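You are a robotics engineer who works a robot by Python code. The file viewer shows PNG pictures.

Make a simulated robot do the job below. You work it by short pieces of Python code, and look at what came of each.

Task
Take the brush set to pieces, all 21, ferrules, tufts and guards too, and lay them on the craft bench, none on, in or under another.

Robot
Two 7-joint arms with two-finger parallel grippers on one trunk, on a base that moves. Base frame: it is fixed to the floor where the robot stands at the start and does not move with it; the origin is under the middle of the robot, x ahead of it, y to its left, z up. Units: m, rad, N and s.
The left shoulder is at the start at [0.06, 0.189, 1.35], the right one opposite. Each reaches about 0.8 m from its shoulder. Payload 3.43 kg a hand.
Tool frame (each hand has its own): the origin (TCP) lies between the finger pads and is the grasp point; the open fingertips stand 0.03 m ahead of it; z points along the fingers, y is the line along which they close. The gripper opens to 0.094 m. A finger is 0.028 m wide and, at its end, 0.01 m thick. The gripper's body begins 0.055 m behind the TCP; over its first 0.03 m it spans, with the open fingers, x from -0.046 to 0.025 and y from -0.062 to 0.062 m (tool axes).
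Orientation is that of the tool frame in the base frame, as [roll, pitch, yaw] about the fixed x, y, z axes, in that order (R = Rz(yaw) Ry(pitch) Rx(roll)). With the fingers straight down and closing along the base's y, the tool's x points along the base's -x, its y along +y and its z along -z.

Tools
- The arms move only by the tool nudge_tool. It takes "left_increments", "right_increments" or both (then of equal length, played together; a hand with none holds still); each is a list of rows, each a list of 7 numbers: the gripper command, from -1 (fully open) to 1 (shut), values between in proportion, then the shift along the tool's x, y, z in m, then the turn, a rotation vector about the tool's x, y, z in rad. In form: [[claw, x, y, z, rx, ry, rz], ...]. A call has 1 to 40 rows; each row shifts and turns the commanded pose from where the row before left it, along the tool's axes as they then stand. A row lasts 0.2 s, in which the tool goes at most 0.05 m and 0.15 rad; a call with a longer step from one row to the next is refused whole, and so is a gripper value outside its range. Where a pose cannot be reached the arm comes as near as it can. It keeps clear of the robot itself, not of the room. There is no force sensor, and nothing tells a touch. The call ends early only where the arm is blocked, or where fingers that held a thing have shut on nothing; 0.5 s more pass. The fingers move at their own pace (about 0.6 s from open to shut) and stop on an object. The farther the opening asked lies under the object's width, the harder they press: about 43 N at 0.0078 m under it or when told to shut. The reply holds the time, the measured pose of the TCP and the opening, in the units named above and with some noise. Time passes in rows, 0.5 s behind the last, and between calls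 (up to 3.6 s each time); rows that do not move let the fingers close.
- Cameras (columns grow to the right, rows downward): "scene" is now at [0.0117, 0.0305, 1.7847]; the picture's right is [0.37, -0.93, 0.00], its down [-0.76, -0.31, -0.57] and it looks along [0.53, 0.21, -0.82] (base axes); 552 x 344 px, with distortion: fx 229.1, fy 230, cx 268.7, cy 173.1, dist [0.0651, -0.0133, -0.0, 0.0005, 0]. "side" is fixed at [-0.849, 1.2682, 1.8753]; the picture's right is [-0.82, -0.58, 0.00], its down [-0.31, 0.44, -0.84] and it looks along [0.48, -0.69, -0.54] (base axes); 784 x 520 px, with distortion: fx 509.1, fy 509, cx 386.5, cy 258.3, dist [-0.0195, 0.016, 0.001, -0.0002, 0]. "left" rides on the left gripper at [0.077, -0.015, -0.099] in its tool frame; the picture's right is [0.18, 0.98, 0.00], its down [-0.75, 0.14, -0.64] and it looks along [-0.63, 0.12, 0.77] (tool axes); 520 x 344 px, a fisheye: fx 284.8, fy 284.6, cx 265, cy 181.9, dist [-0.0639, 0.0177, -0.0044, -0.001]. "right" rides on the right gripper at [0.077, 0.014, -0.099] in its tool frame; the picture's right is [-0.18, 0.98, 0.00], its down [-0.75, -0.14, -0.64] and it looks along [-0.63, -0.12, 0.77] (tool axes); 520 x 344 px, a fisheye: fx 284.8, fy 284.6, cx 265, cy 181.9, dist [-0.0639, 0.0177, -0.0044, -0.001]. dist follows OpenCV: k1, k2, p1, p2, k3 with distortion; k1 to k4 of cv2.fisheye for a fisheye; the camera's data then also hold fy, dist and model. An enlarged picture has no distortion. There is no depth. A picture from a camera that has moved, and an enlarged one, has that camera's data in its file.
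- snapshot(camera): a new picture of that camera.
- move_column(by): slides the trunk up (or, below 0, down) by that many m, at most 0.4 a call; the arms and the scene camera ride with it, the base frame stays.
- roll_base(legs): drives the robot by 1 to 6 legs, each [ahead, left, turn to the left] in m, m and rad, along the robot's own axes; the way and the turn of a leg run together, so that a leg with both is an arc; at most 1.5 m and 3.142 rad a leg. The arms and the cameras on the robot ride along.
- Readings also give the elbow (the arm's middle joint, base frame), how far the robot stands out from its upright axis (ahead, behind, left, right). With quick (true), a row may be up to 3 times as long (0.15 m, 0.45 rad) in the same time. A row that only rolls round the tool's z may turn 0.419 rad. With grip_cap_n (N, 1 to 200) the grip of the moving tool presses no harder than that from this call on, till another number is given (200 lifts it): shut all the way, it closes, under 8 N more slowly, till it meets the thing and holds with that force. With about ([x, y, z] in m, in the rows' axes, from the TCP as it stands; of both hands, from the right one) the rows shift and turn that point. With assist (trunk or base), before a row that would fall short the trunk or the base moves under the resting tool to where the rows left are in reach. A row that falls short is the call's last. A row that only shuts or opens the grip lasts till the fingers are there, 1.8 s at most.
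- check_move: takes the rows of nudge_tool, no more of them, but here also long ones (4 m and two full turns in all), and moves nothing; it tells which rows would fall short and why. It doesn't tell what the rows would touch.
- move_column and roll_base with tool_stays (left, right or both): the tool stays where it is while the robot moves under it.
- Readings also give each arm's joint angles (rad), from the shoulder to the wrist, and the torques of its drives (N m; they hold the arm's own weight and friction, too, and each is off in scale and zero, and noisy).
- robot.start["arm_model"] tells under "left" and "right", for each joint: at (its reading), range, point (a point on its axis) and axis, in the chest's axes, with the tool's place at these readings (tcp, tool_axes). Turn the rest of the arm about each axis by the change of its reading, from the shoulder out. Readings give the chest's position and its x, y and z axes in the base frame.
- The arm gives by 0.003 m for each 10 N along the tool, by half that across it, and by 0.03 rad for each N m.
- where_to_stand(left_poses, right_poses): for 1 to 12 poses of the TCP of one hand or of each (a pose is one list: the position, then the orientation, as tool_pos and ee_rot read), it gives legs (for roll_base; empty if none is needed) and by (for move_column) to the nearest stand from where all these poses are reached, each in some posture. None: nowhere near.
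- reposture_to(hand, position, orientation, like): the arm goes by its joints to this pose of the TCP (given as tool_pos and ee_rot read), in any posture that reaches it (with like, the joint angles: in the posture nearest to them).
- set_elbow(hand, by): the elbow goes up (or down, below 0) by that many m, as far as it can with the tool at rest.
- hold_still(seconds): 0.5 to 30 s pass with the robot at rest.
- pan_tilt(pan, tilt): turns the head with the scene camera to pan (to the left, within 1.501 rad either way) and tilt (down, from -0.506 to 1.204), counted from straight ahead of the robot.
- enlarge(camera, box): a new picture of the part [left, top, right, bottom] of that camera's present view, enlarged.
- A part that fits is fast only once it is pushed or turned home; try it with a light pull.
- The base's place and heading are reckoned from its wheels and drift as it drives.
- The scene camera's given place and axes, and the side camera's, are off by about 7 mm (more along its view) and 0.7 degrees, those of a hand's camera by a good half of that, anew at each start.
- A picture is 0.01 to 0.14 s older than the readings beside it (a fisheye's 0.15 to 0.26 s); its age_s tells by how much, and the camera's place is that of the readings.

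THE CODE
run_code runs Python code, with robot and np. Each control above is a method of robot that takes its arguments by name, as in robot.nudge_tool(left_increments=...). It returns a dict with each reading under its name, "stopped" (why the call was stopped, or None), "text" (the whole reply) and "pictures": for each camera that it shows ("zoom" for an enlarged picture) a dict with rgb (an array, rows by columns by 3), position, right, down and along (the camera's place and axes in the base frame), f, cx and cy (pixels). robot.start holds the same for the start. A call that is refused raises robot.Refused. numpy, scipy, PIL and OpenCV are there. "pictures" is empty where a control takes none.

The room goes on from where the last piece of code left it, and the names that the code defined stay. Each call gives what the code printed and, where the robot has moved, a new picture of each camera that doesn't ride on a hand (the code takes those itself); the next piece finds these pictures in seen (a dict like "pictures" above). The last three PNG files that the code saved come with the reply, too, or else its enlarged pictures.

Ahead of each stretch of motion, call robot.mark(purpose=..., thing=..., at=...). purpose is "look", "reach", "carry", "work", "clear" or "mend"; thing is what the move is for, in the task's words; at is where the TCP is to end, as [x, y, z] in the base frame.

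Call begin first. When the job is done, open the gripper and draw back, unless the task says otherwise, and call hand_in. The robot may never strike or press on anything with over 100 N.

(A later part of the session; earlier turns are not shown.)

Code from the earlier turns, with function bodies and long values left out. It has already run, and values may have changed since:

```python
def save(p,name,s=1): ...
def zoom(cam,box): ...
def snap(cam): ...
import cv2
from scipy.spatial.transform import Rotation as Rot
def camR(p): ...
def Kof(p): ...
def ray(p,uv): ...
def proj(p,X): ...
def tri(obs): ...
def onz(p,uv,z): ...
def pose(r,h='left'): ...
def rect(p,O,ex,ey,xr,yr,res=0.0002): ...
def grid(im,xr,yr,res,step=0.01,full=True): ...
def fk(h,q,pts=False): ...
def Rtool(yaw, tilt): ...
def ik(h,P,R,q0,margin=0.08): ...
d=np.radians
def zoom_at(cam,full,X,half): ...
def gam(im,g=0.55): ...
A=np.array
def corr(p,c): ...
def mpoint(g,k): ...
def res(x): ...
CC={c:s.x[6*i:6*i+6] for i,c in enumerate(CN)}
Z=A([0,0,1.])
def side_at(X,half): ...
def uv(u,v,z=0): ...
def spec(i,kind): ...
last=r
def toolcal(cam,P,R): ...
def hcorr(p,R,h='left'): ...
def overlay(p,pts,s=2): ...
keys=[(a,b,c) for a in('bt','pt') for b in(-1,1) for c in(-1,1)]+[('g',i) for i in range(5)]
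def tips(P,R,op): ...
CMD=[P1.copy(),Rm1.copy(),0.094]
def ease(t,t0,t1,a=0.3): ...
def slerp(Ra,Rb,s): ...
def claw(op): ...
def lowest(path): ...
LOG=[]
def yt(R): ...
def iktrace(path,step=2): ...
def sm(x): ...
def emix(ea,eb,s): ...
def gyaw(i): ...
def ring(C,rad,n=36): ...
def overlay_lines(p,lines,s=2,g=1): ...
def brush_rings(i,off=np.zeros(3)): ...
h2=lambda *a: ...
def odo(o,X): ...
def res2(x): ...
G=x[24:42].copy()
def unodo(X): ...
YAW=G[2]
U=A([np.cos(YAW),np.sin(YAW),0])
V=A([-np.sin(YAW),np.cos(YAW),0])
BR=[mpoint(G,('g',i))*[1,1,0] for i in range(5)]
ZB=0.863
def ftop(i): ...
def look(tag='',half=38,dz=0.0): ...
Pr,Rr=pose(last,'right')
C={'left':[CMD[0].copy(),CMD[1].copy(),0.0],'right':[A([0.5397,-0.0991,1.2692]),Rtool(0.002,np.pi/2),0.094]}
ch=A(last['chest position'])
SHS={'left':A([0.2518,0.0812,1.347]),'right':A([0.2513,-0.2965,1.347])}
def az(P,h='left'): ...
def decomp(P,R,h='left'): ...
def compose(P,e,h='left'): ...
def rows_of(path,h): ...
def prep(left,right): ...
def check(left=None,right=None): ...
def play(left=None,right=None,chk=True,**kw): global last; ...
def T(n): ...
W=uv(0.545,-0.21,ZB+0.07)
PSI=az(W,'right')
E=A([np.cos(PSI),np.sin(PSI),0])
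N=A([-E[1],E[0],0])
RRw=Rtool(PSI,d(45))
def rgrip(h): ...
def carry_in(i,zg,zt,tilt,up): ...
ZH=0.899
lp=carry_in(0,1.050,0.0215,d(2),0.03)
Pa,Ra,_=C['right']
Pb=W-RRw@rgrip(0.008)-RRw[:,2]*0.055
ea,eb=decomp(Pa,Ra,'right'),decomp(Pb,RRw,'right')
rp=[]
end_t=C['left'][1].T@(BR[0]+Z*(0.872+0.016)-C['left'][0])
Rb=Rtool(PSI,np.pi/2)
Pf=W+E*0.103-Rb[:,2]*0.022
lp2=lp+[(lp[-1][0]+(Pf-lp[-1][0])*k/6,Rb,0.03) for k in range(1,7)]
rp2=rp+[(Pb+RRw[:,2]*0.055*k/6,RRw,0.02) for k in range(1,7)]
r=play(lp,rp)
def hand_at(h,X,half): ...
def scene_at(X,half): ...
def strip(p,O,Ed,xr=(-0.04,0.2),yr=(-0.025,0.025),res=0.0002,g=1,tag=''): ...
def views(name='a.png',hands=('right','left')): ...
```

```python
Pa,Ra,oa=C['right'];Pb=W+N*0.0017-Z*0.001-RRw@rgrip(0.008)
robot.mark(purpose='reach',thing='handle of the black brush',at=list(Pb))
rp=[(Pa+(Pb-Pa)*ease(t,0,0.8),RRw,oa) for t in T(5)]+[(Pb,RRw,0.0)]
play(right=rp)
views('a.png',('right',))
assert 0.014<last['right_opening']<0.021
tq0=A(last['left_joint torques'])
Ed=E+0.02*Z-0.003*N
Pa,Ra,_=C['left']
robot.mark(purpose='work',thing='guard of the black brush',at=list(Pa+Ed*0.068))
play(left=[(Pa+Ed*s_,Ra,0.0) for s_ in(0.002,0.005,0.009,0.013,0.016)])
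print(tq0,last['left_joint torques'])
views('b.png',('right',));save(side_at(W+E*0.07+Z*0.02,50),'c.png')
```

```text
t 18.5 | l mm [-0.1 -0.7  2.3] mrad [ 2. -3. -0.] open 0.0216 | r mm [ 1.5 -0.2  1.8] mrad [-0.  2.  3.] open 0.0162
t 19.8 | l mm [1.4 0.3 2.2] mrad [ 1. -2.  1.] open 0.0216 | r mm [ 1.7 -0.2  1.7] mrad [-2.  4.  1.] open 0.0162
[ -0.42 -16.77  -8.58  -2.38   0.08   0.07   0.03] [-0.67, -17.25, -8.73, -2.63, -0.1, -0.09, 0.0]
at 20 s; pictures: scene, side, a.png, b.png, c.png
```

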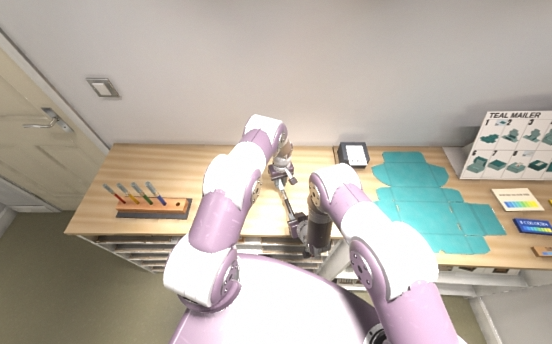

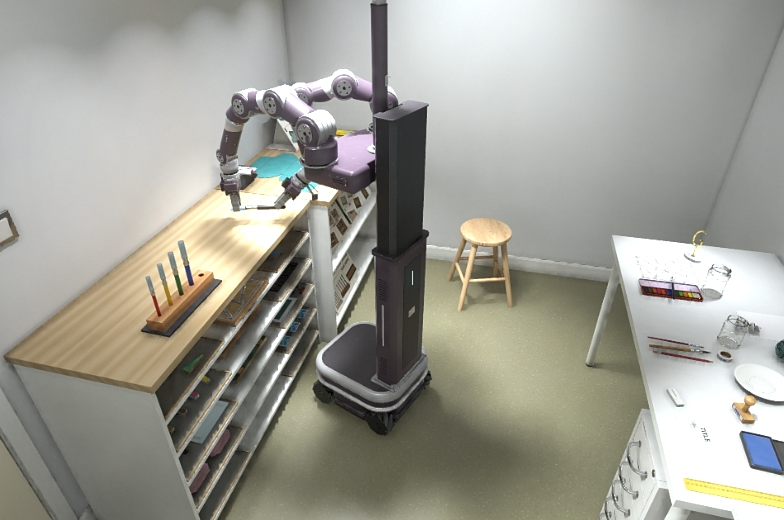

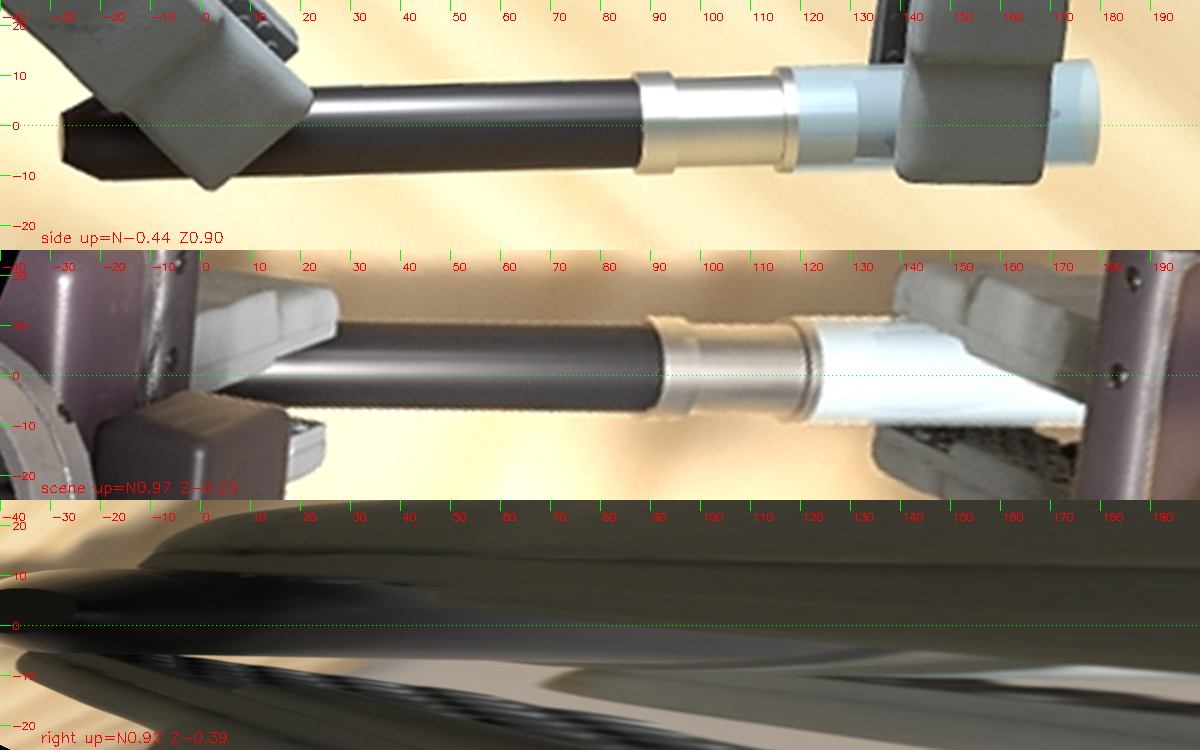

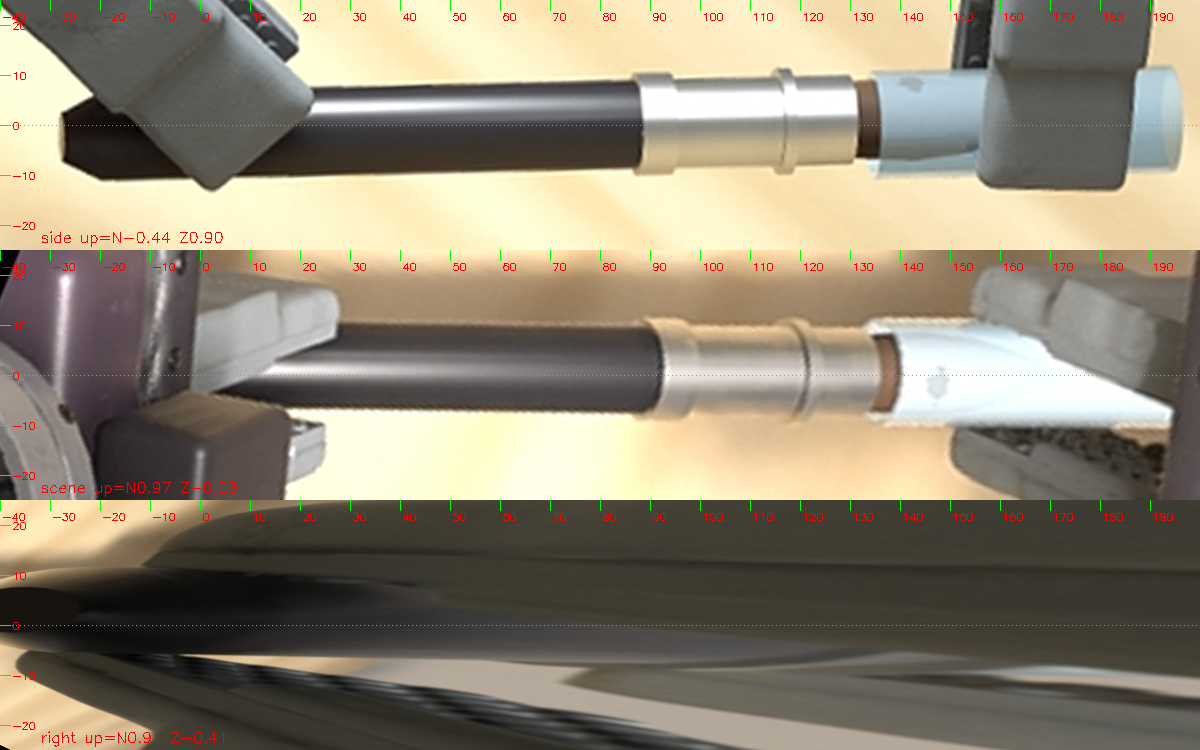

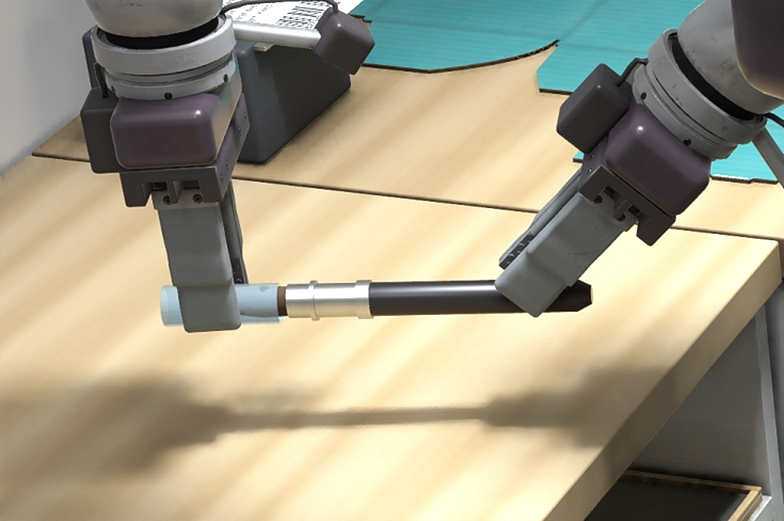

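```python
BI={'left':A([0.0005,-0.0004,0.0020]),'right':A([0.0008,-0.0003,0.0012])}
def slot(i,kind):
    if kind=='handle': return uv(0.575,-0.345+0.048*i)
    return uv({'guard':0.73,'tuft':0.648,'ferrule':0.572}[kind],0.15-0.05*i)
def place_path(h,held,at,rad,Rb,Ed=None,pull=0.0,gap=0.0005):
    Pa,Ra,_=C[h];Pb=at+Z*(ZB+rad+gap)-Rb@held-BI[h]
    D1=Ed*pull if pull else np.zeros(3);t0=(0.3+pull/0.08) if pull else 0
    D2=Pb-Pa-D1;L=np.linalg.norm(D2[:2]);ang=np.linalg.norm(Rot.from_matrix(Ra.T@Rb).as_rotvec())
    th=max(0.8,L/0.165,ang/0.48);n=int(np.ceil((t0+th+0.6)/0.2));t1=n*0.2;th=t1-0.6-t0
    ts=max(t0-0.15,0)
    return [(Pa+(D1*ease(t,0,t0) if pull else 0)+D2*A([ease(t,ts,t0+th),ease(t,ts,t0+th),ease(t,max(t0,t1-1.5),t1,0.5)]),slerp(Ra,Rb,ease(t,ts,t0+th)),0.0) for t in T(n)]
def release(h,op):
    P,R,_=C[h];return play(**{h:[(P,R,op)]},chk=False)
def placed_view(X,h='left',tag=''):
    a=side_at(X,22)['rgb'];b=hand_at(h,X,60)['rgb'][::-1,::-1]
    b=cv2.resize(b,(int(b.shape[1]*a.shape[0]/b.shape[0]),a.shape[0]));im=np.hstack([a,b]);cv2.putText(im,tag,(5,20),0,0.6,(255,0,0),2);return im
held=A([0.002,0,0.0236]);at=slot(0,'guard')
lp=place_path('left',held,at,0.0107,Rtool(YAW,d(93)),Ed,0.05)
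robot.mark(purpose='carry',thing='guard of the black brush',at=list(lp[-1][0]))
play(lp);print(last['left_joint torques'])
v1=placed_view(at+Z*(ZB+0.01),tag='held')
robot.mark(purpose='clear',thing='guard of the black brush',at=list(lp[-1][0]+Z*0.05))
release('left',0.034);print(last['left_joint torques'])
save(np.vstack([v1,placed_view(at+Z*(ZB+0.01),tag='released')]),'a.png');views('b.png',())
```

```text
t 23.5 | l mm [0.2 1.  0.7] mrad [ 3. -3. -2.] open 0.0216 | r mm [1.6 0.  1.7] mrad [-3.  3.  1.] open 0.0162
[-1.04, -18.48, -9.18, -3.29, -0.03, -0.02, -0.01]
t 24.1 | l mm [1.8 0.3 1.5] mrad [ 1. -3. -2.] open 0.0344 | r mm [1.6 0.  1.7] mrad [-3.  3.  1.] open 0.0162
[-0.95, -18.45, -8.99, -3.36, -0.02, -0.03, -0.03]
at 24 s; pictures: scene, side, a.png, b.png
```

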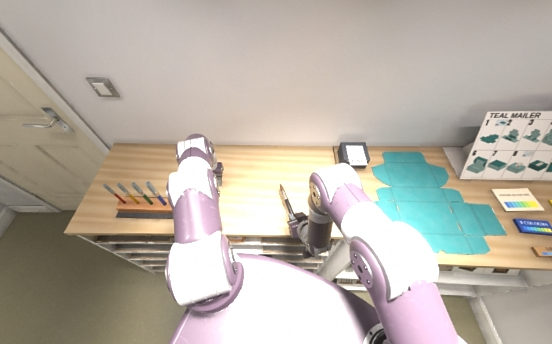

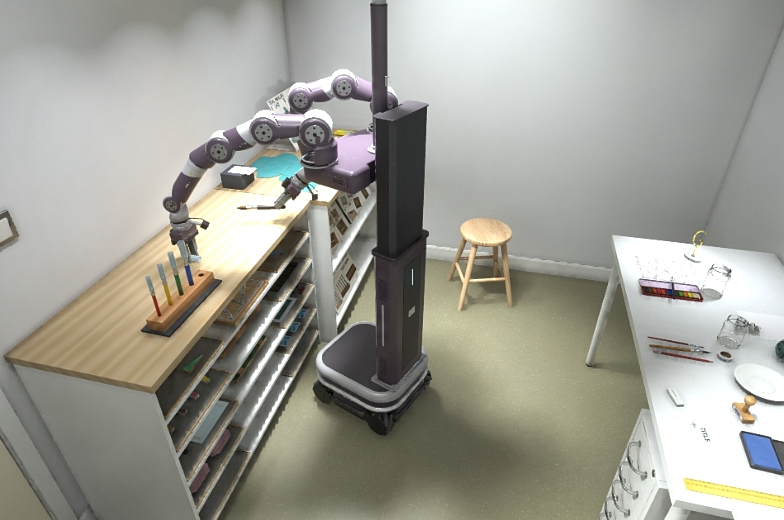

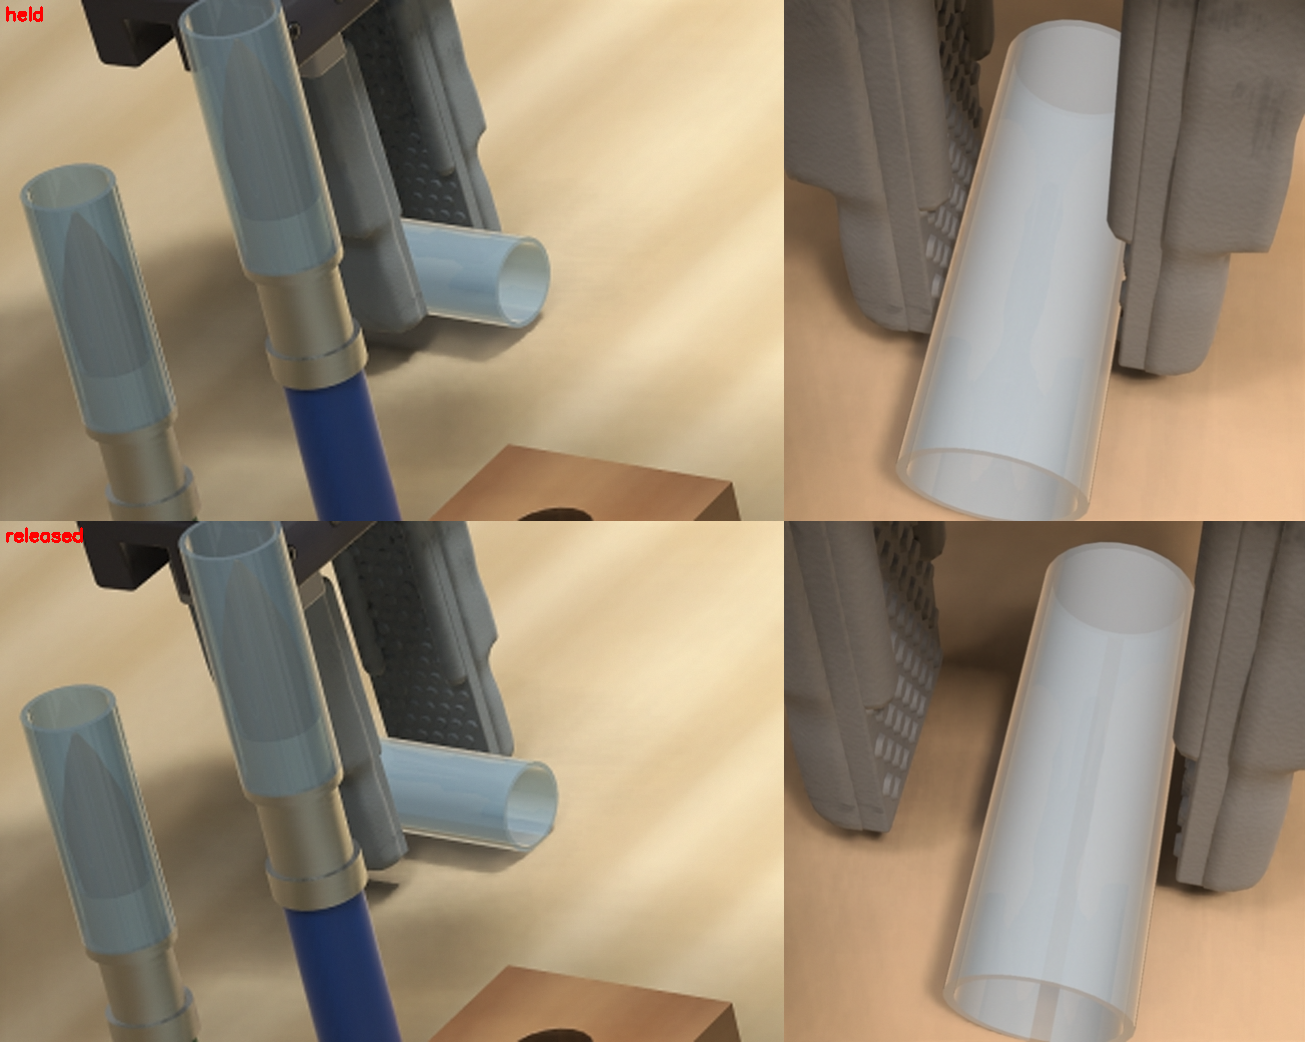

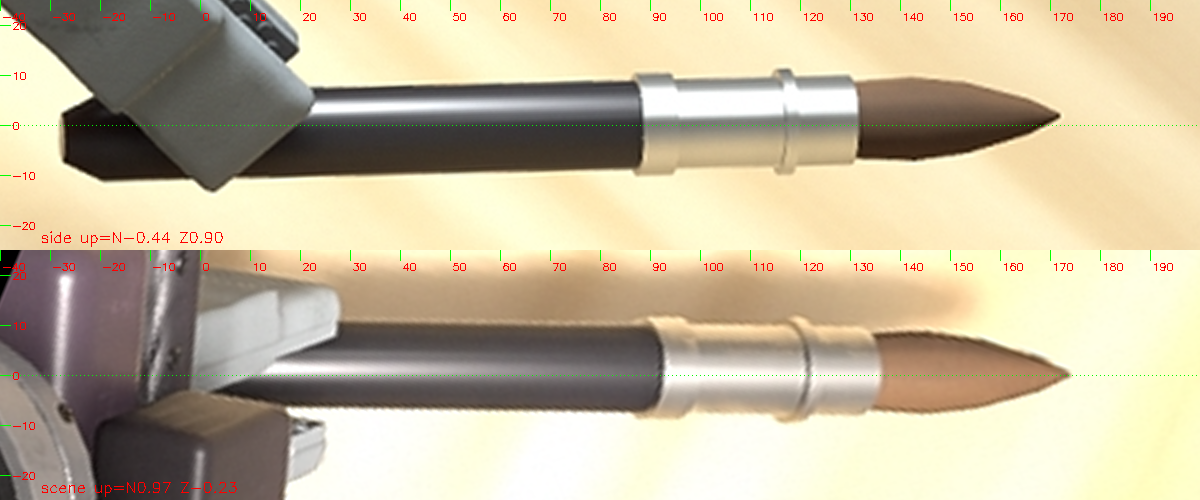

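```python
X=at+Z*(ZB+0.01);a=side_at(X,22);b=hand_at('left',X,60);print(b['rgb'].shape)
Xe,e=tri([(a,(532,285)),(b,(519-(1039-784),519-(1010-521)))]);print(Xe@U,Xe@V,Xe[2],e, Xe[2]-0.0107)
P,R=pose(last);print([np.round(t[2],4) for t in tips(P,R,0.0344)])
print(proj(a,tips(P,R,0.0344)))
# plate foot seen from the hand camera
Xp=mpoint(G,('pt',1,-1));c=hand_at('left',Xp,30)
save(overlay(c,[Xp,Xp-Z*0.006,Xp-Z*0.008,Xp-Z*0.010,Xp-Z*0.012,mpoint(G,('bb',1,-1))]),'a.png')
save(overlay(a,tips(P,R,0.0344)),'b.png')
```

```text
(520, 520, 3)
0.7003655914875667 0.14481765331925953 0.8714082229063977 [0.0002 0.0002] 0.8607082229063977
[np.float64(0.867), np.float64(0.867), np.float64(0.8683), np.float64(0.8683)]
[[392.804  245.1521]
 [303.9181 324.9156]
 [492.5686 256.6065]
 [404.9372 336.8477]]
at 24 s; pictures: a.png, b.png
```

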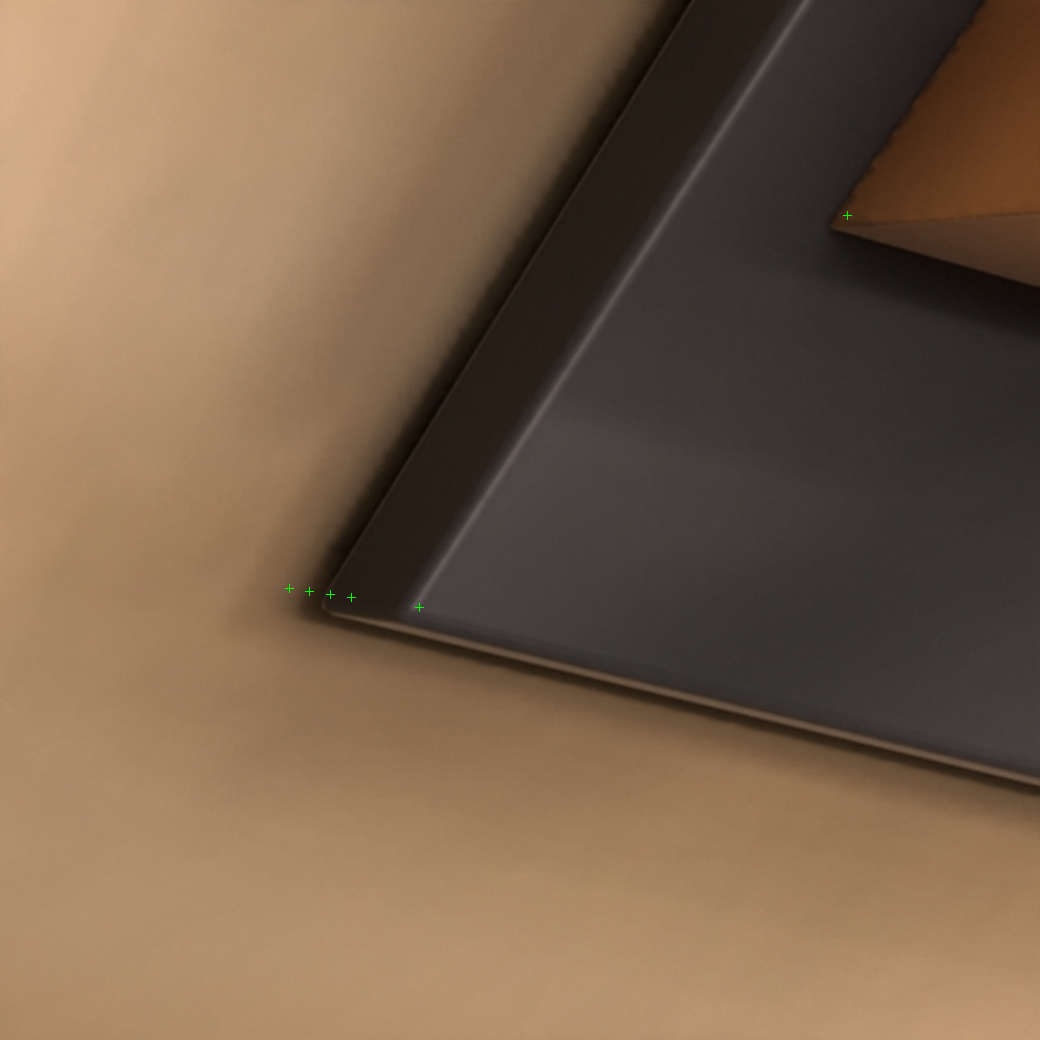

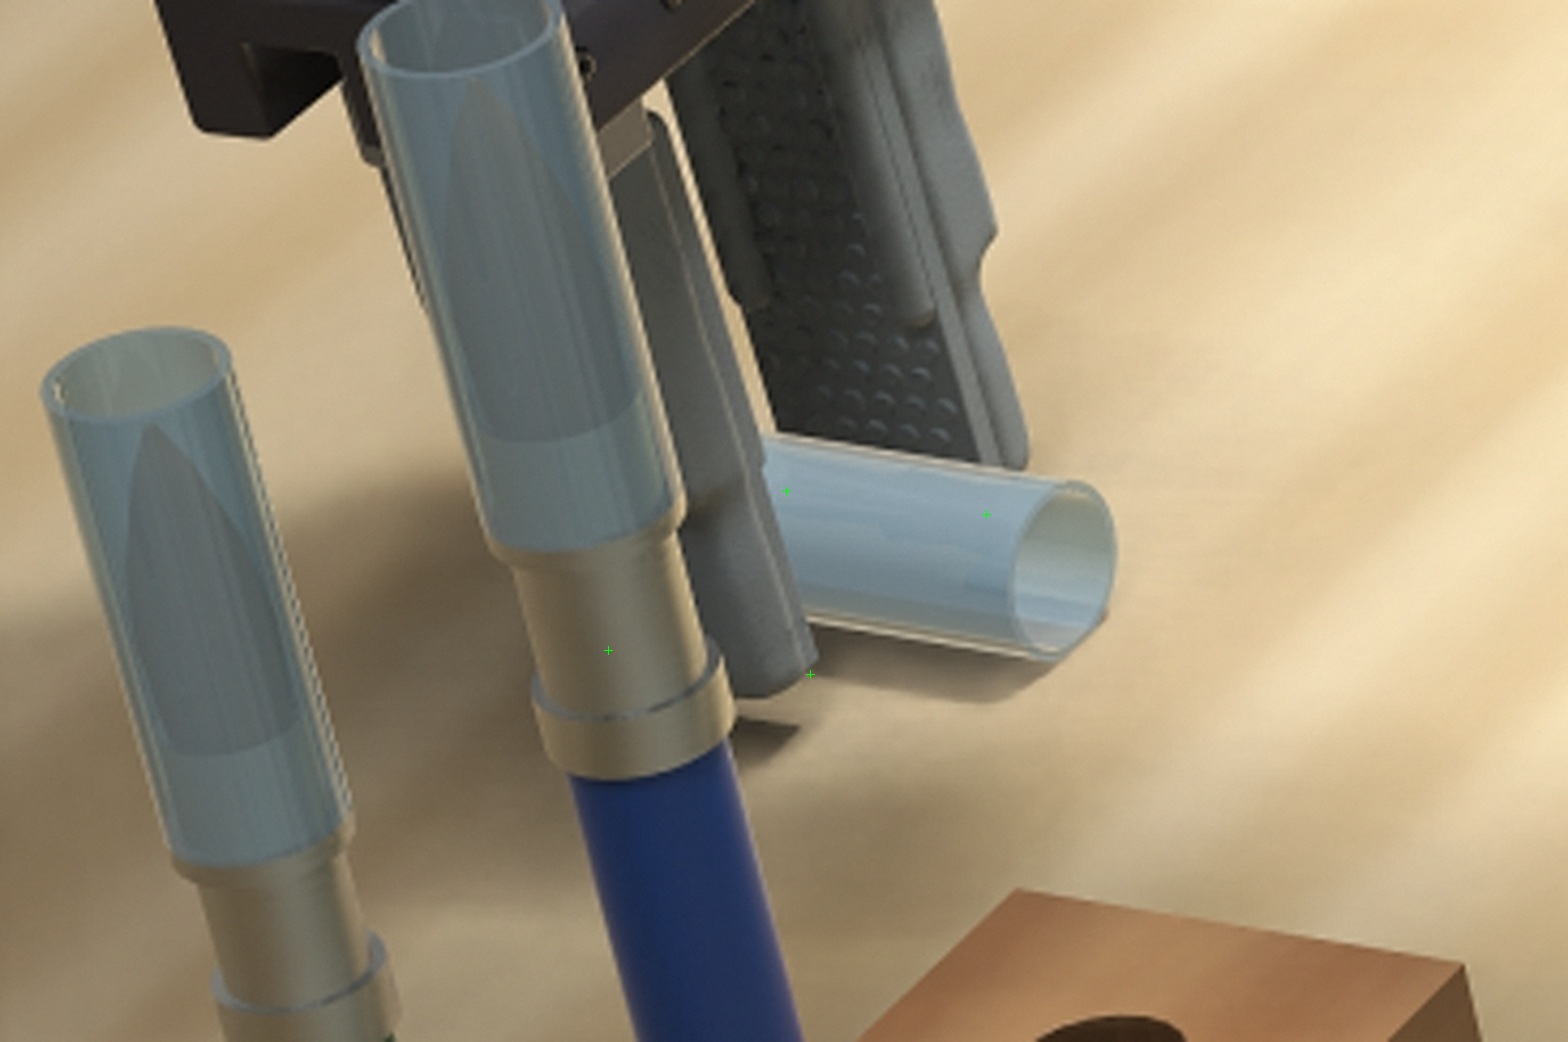

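```python
ZB=0.861;BI['left']=A([0.0006,0.0,0.0015])
def reach_path(h,Pb,Rb,op,over=0.03):
    Pa,Ra,oa=C[h];D=Pb-Pa;L=np.linalg.norm(D[:2]);ang=np.linalg.norm(Rot.from_matrix(Ra.T@Rb).as_rotvec())
    th=max(1.0,L/0.16,ang/0.48);t0=0.4;n=int(np.ceil((t0+th+0.5)/0.2));t1=n*0.2;th=t1-0.5-t0
    up=Pb[2]+over-Pa[2]
    return [(Pa+D*[1,1,0]*ease(t,t0,t0+th)+Z*(up*ease(t,0,1.0)-over*ease(t,t1-0.75,t1,0.5)),slerp(Ra,Rb,ease(t,t0,t0+th)),oa+(op-oa)*(t>0.7)) for t in T(n)]
def axis_pt(s_,ax): return W+E*s_+N*(ax[0]+ax[1]*s_)+Z*(ax[2]+ax[3]*s_)
AX=[0.0019,-0.008,-0.0008,0.018]
RLw=Rtool(PSI,d(89))
Xg=axis_pt(0.147,AX);Pb=Xg-RLw[:,2]*0.0222-BI['left']
robot.mark(purpose='reach',thing='tuft of the black brush',at=list(Pb))
play(reach_path('left',Pb,RLw,0.034))
def top(name='c.png'):
    p=side_at(uv(0.65,-0.05,ZB),75);save(p,name,1.5)
def benchmap(name='c.png',which=('side',)):
    ims=[]
    for w in which:
        acc=None
        for vc in (0.1,-0.08,-0.28):
            p=(side_at(uv(0.65,vc,ZB),62) if w=='side' else scene_at(uv(0.65,vc,ZB),55))
            im=rect(p,uv(0,0,ZB+0.008),-V,U,(-0.26,0.46),(0.48,0.82),0.0005)
            if acc is None: acc=im
            else:
                c0=int((0.26-vc-0.10)/0.0005);m=(acc.sum(2)==0);m[:,c0:]|=im[:,c0:].sum(2)>0;acc[m]=im[m]
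        ims.append(grid(acc,(-0.26,0.46),(0.48,0.82),0.0005,0.05,False))
    save(np.vstack(ims),name)
views('a.png',());save(hand_at('left',Xg,70)['rgb'][::-1,::-1].copy(),'b.png');benchmap('c.png',('side','scene'))
```

```text
t 27.7 | l mm [ 1.4 -1.1  1. ] mrad [ 1. -0.  1.] open 0.0344 | r mm [ 1.6 -0.3  1.7] mrad [-2.  4. -0.] open 0.0162
at 28 s; pictures: scene, side, a.png, b.png, c.png
```

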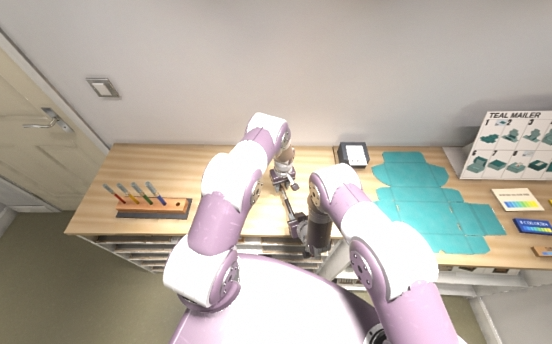

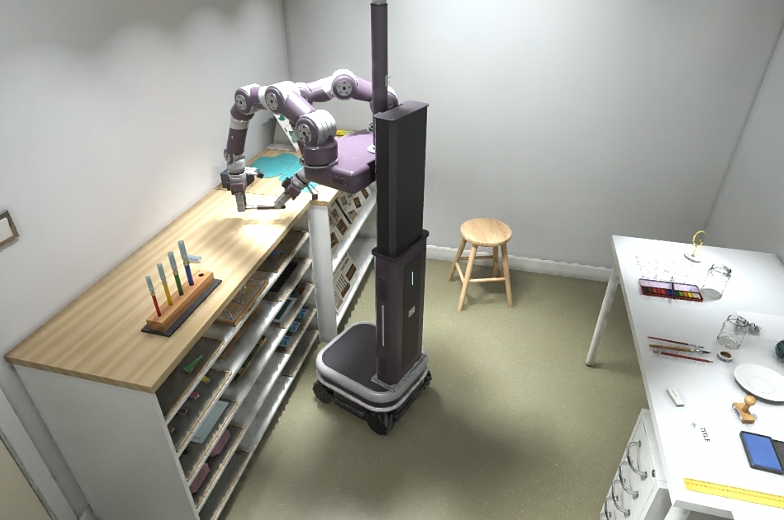

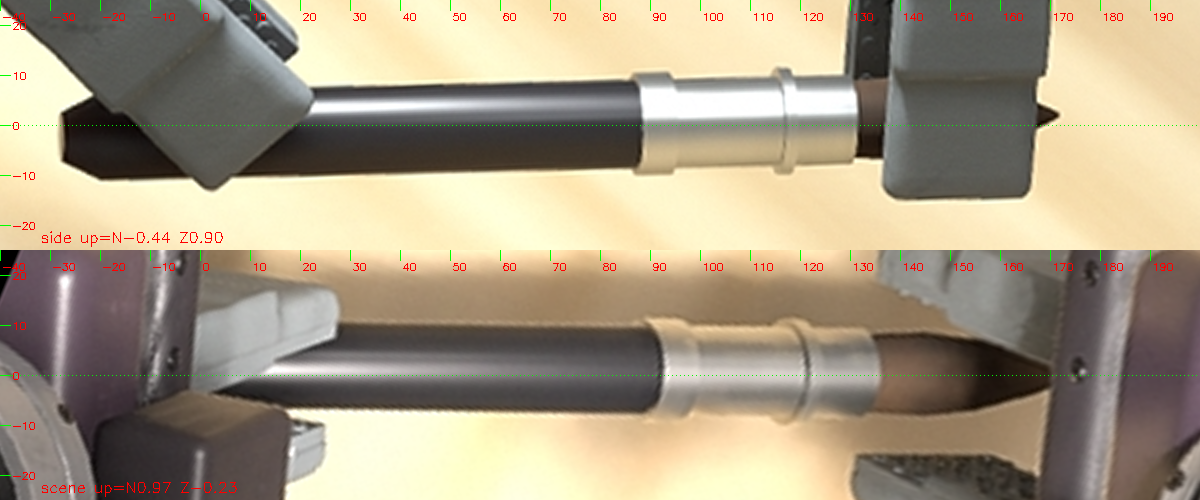

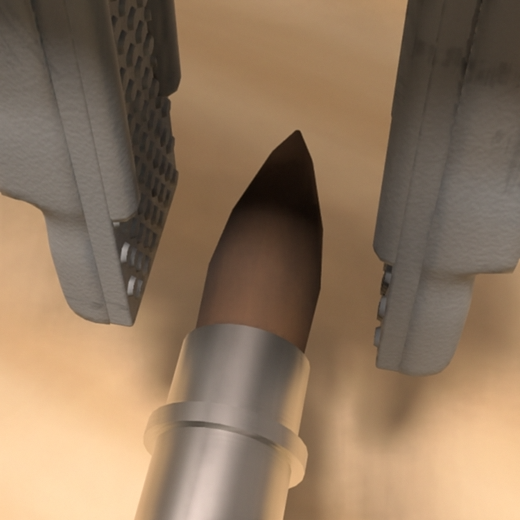

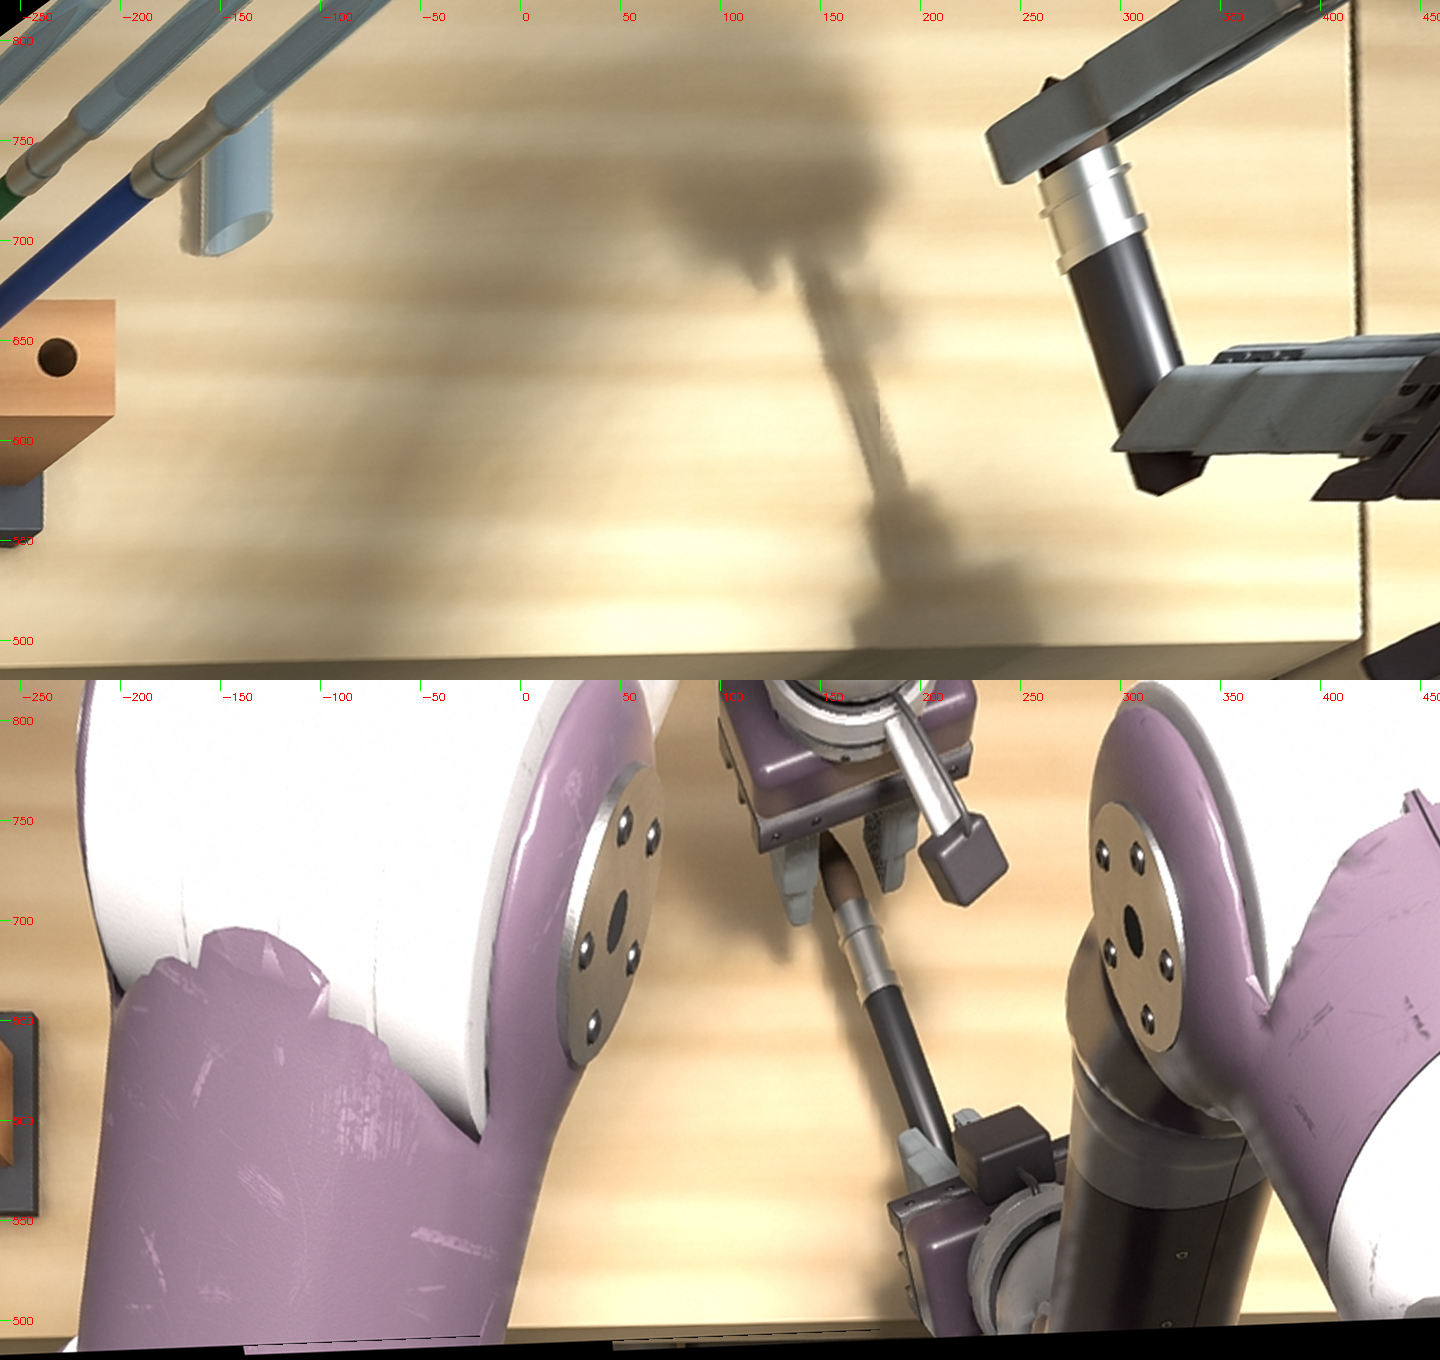

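```python
P,R,_=C['left'];Ed=E+0.018*Z-0.005*N
robot.mark(purpose='work',thing='tuft of the black brush',at=list(P+Ed*0.022))
play([(P,R,0.0)]+[(P+Ed*s_,R,0.0) for s_ in(0.002,0.005,0.010,0.016,0.022)]);print(last['left_joint torques'])
views('a.png',());save(hand_at('left',Xg,70)['rgb'][::-1,::-1].copy(),'b.png')
```

```text
t 30.1 | l mm [-0.2 -1.4  1.2] mrad [-0.  1. -0.] open 0.0153 | r mm [ 1.6 -0.2  1.7] mrad [-2.  4. -0.] open 0.0162
[-0.73, -17.26, -8.59, -2.52, -0.07, -0.12, 0.01]
at 30 s; pictures: scene, side, a.png, b.png
```

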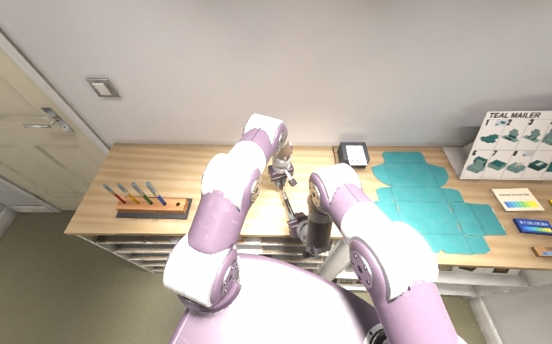

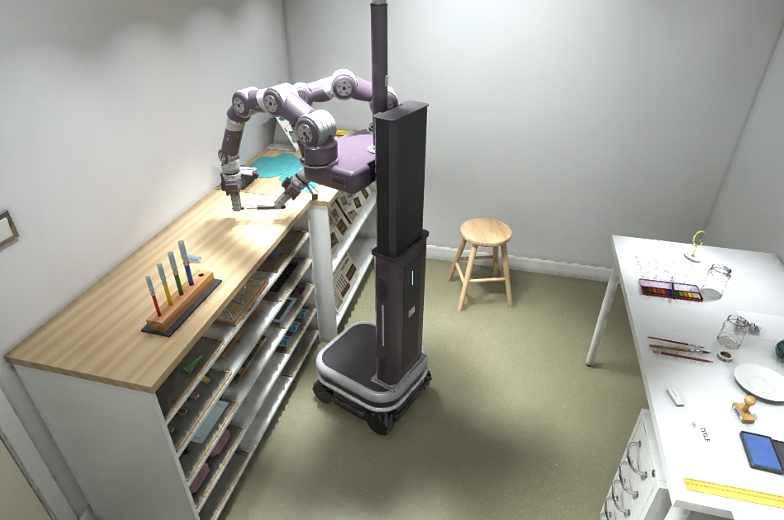

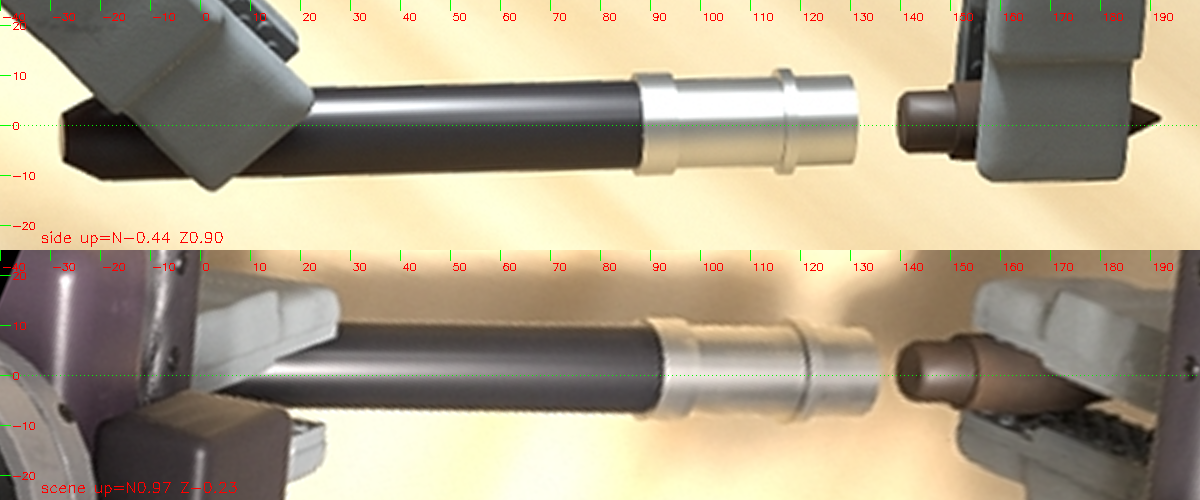

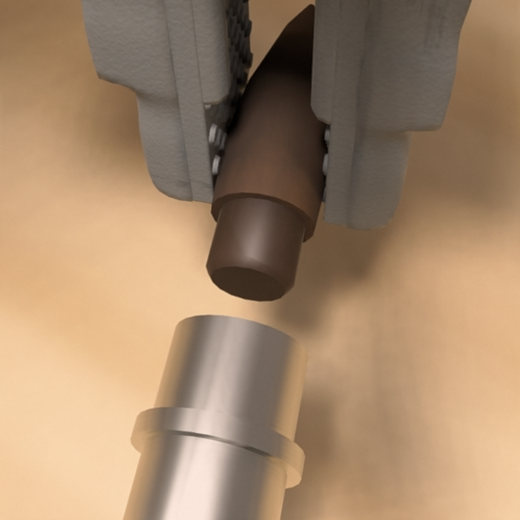

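```python
at=slot(0,'tuft');held=A([0.001,0,0.0218])
lp=place_path('left',held,at,0.0081,Rtool(YAW,d(90)),gap=0.0003)
robot.mark(purpose='carry',thing='tuft of the black brush',at=list(lp[-1][0]))
play(lp);print(last['left_joint torques'])
v1=placed_view(at+Z*(ZB+0.01),tag='held')
robot.mark(purpose='clear',thing='tuft of the black brush',at=list(lp[-1][0]+Z*0.05))
release('left',0.027);print(last['left_joint torques'])
save(np.vstack([v1,placed_view(at+Z*(ZB+0.01),tag='released')]),'a.png')
Xg=axis_pt(0.105,AX);Pb=Xg-RLw[:,2]*0.0215-BI['left']
robot.mark(purpose='reach',thing='ferrule of the black brush',at=list(Pb))
play(reach_path('left',Pb,RLw,0.036)+[(Pb,RLw,0.036),(Pb,RLw,0.0)])
robot.mark(purpose='work',thing='ferrule of the black brush',at=list(Pb+Ed*0.028))
play([(Pb+Ed*s_,RLw,0.0) for s_ in(0.002,0.005,0.010,0.016,0.023,0.028)]);print(last['left_joint torques'])
views('b.png',());benchmap()
```

```text
t 32.9 | l mm [ 2.7 -1.1  4. ] mrad [1. 1. 3.] open 0.0153 | r mm [ 1.3 -0.2  1.9] mrad [0. 1. 1.] open 0.0162
[-0.84, -13.87, -6.83, -2.11, -0.09, -0.16, -0.02]
t 33.7 | l mm [ 1.5 -0.5  2.2] mrad [1. 1. 3.] open 0.0276 | r mm [ 1.5 -0.2  1.8] mrad [0. 1. 1.] open 0.0162
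[-0.99, -16.18, -7.53, -2.07, -0.01, -0.02, 0.02]
t 38.1 | l mm [ 0.3 -0.7  0.9] mrad [-3. -2.  2.] open 0.0206 | r mm [ 1.6 -0.2  1.7] mrad [0. 1. 2.] open 0.0162
t 39.9 | l mm [0.5 0.1 0.5] mrad [-3. -2.  2.] open 0.0205 | r mm [ 1.5 -0.3  1.8] mrad [ 1.  0. -1.] open 0.0163
[-0.85, -16.55, -8.33, -2.26, -0.08, -0.02, 0.06]
at 40 s; pictures: scene, side, a.png, b.png, c.png
```

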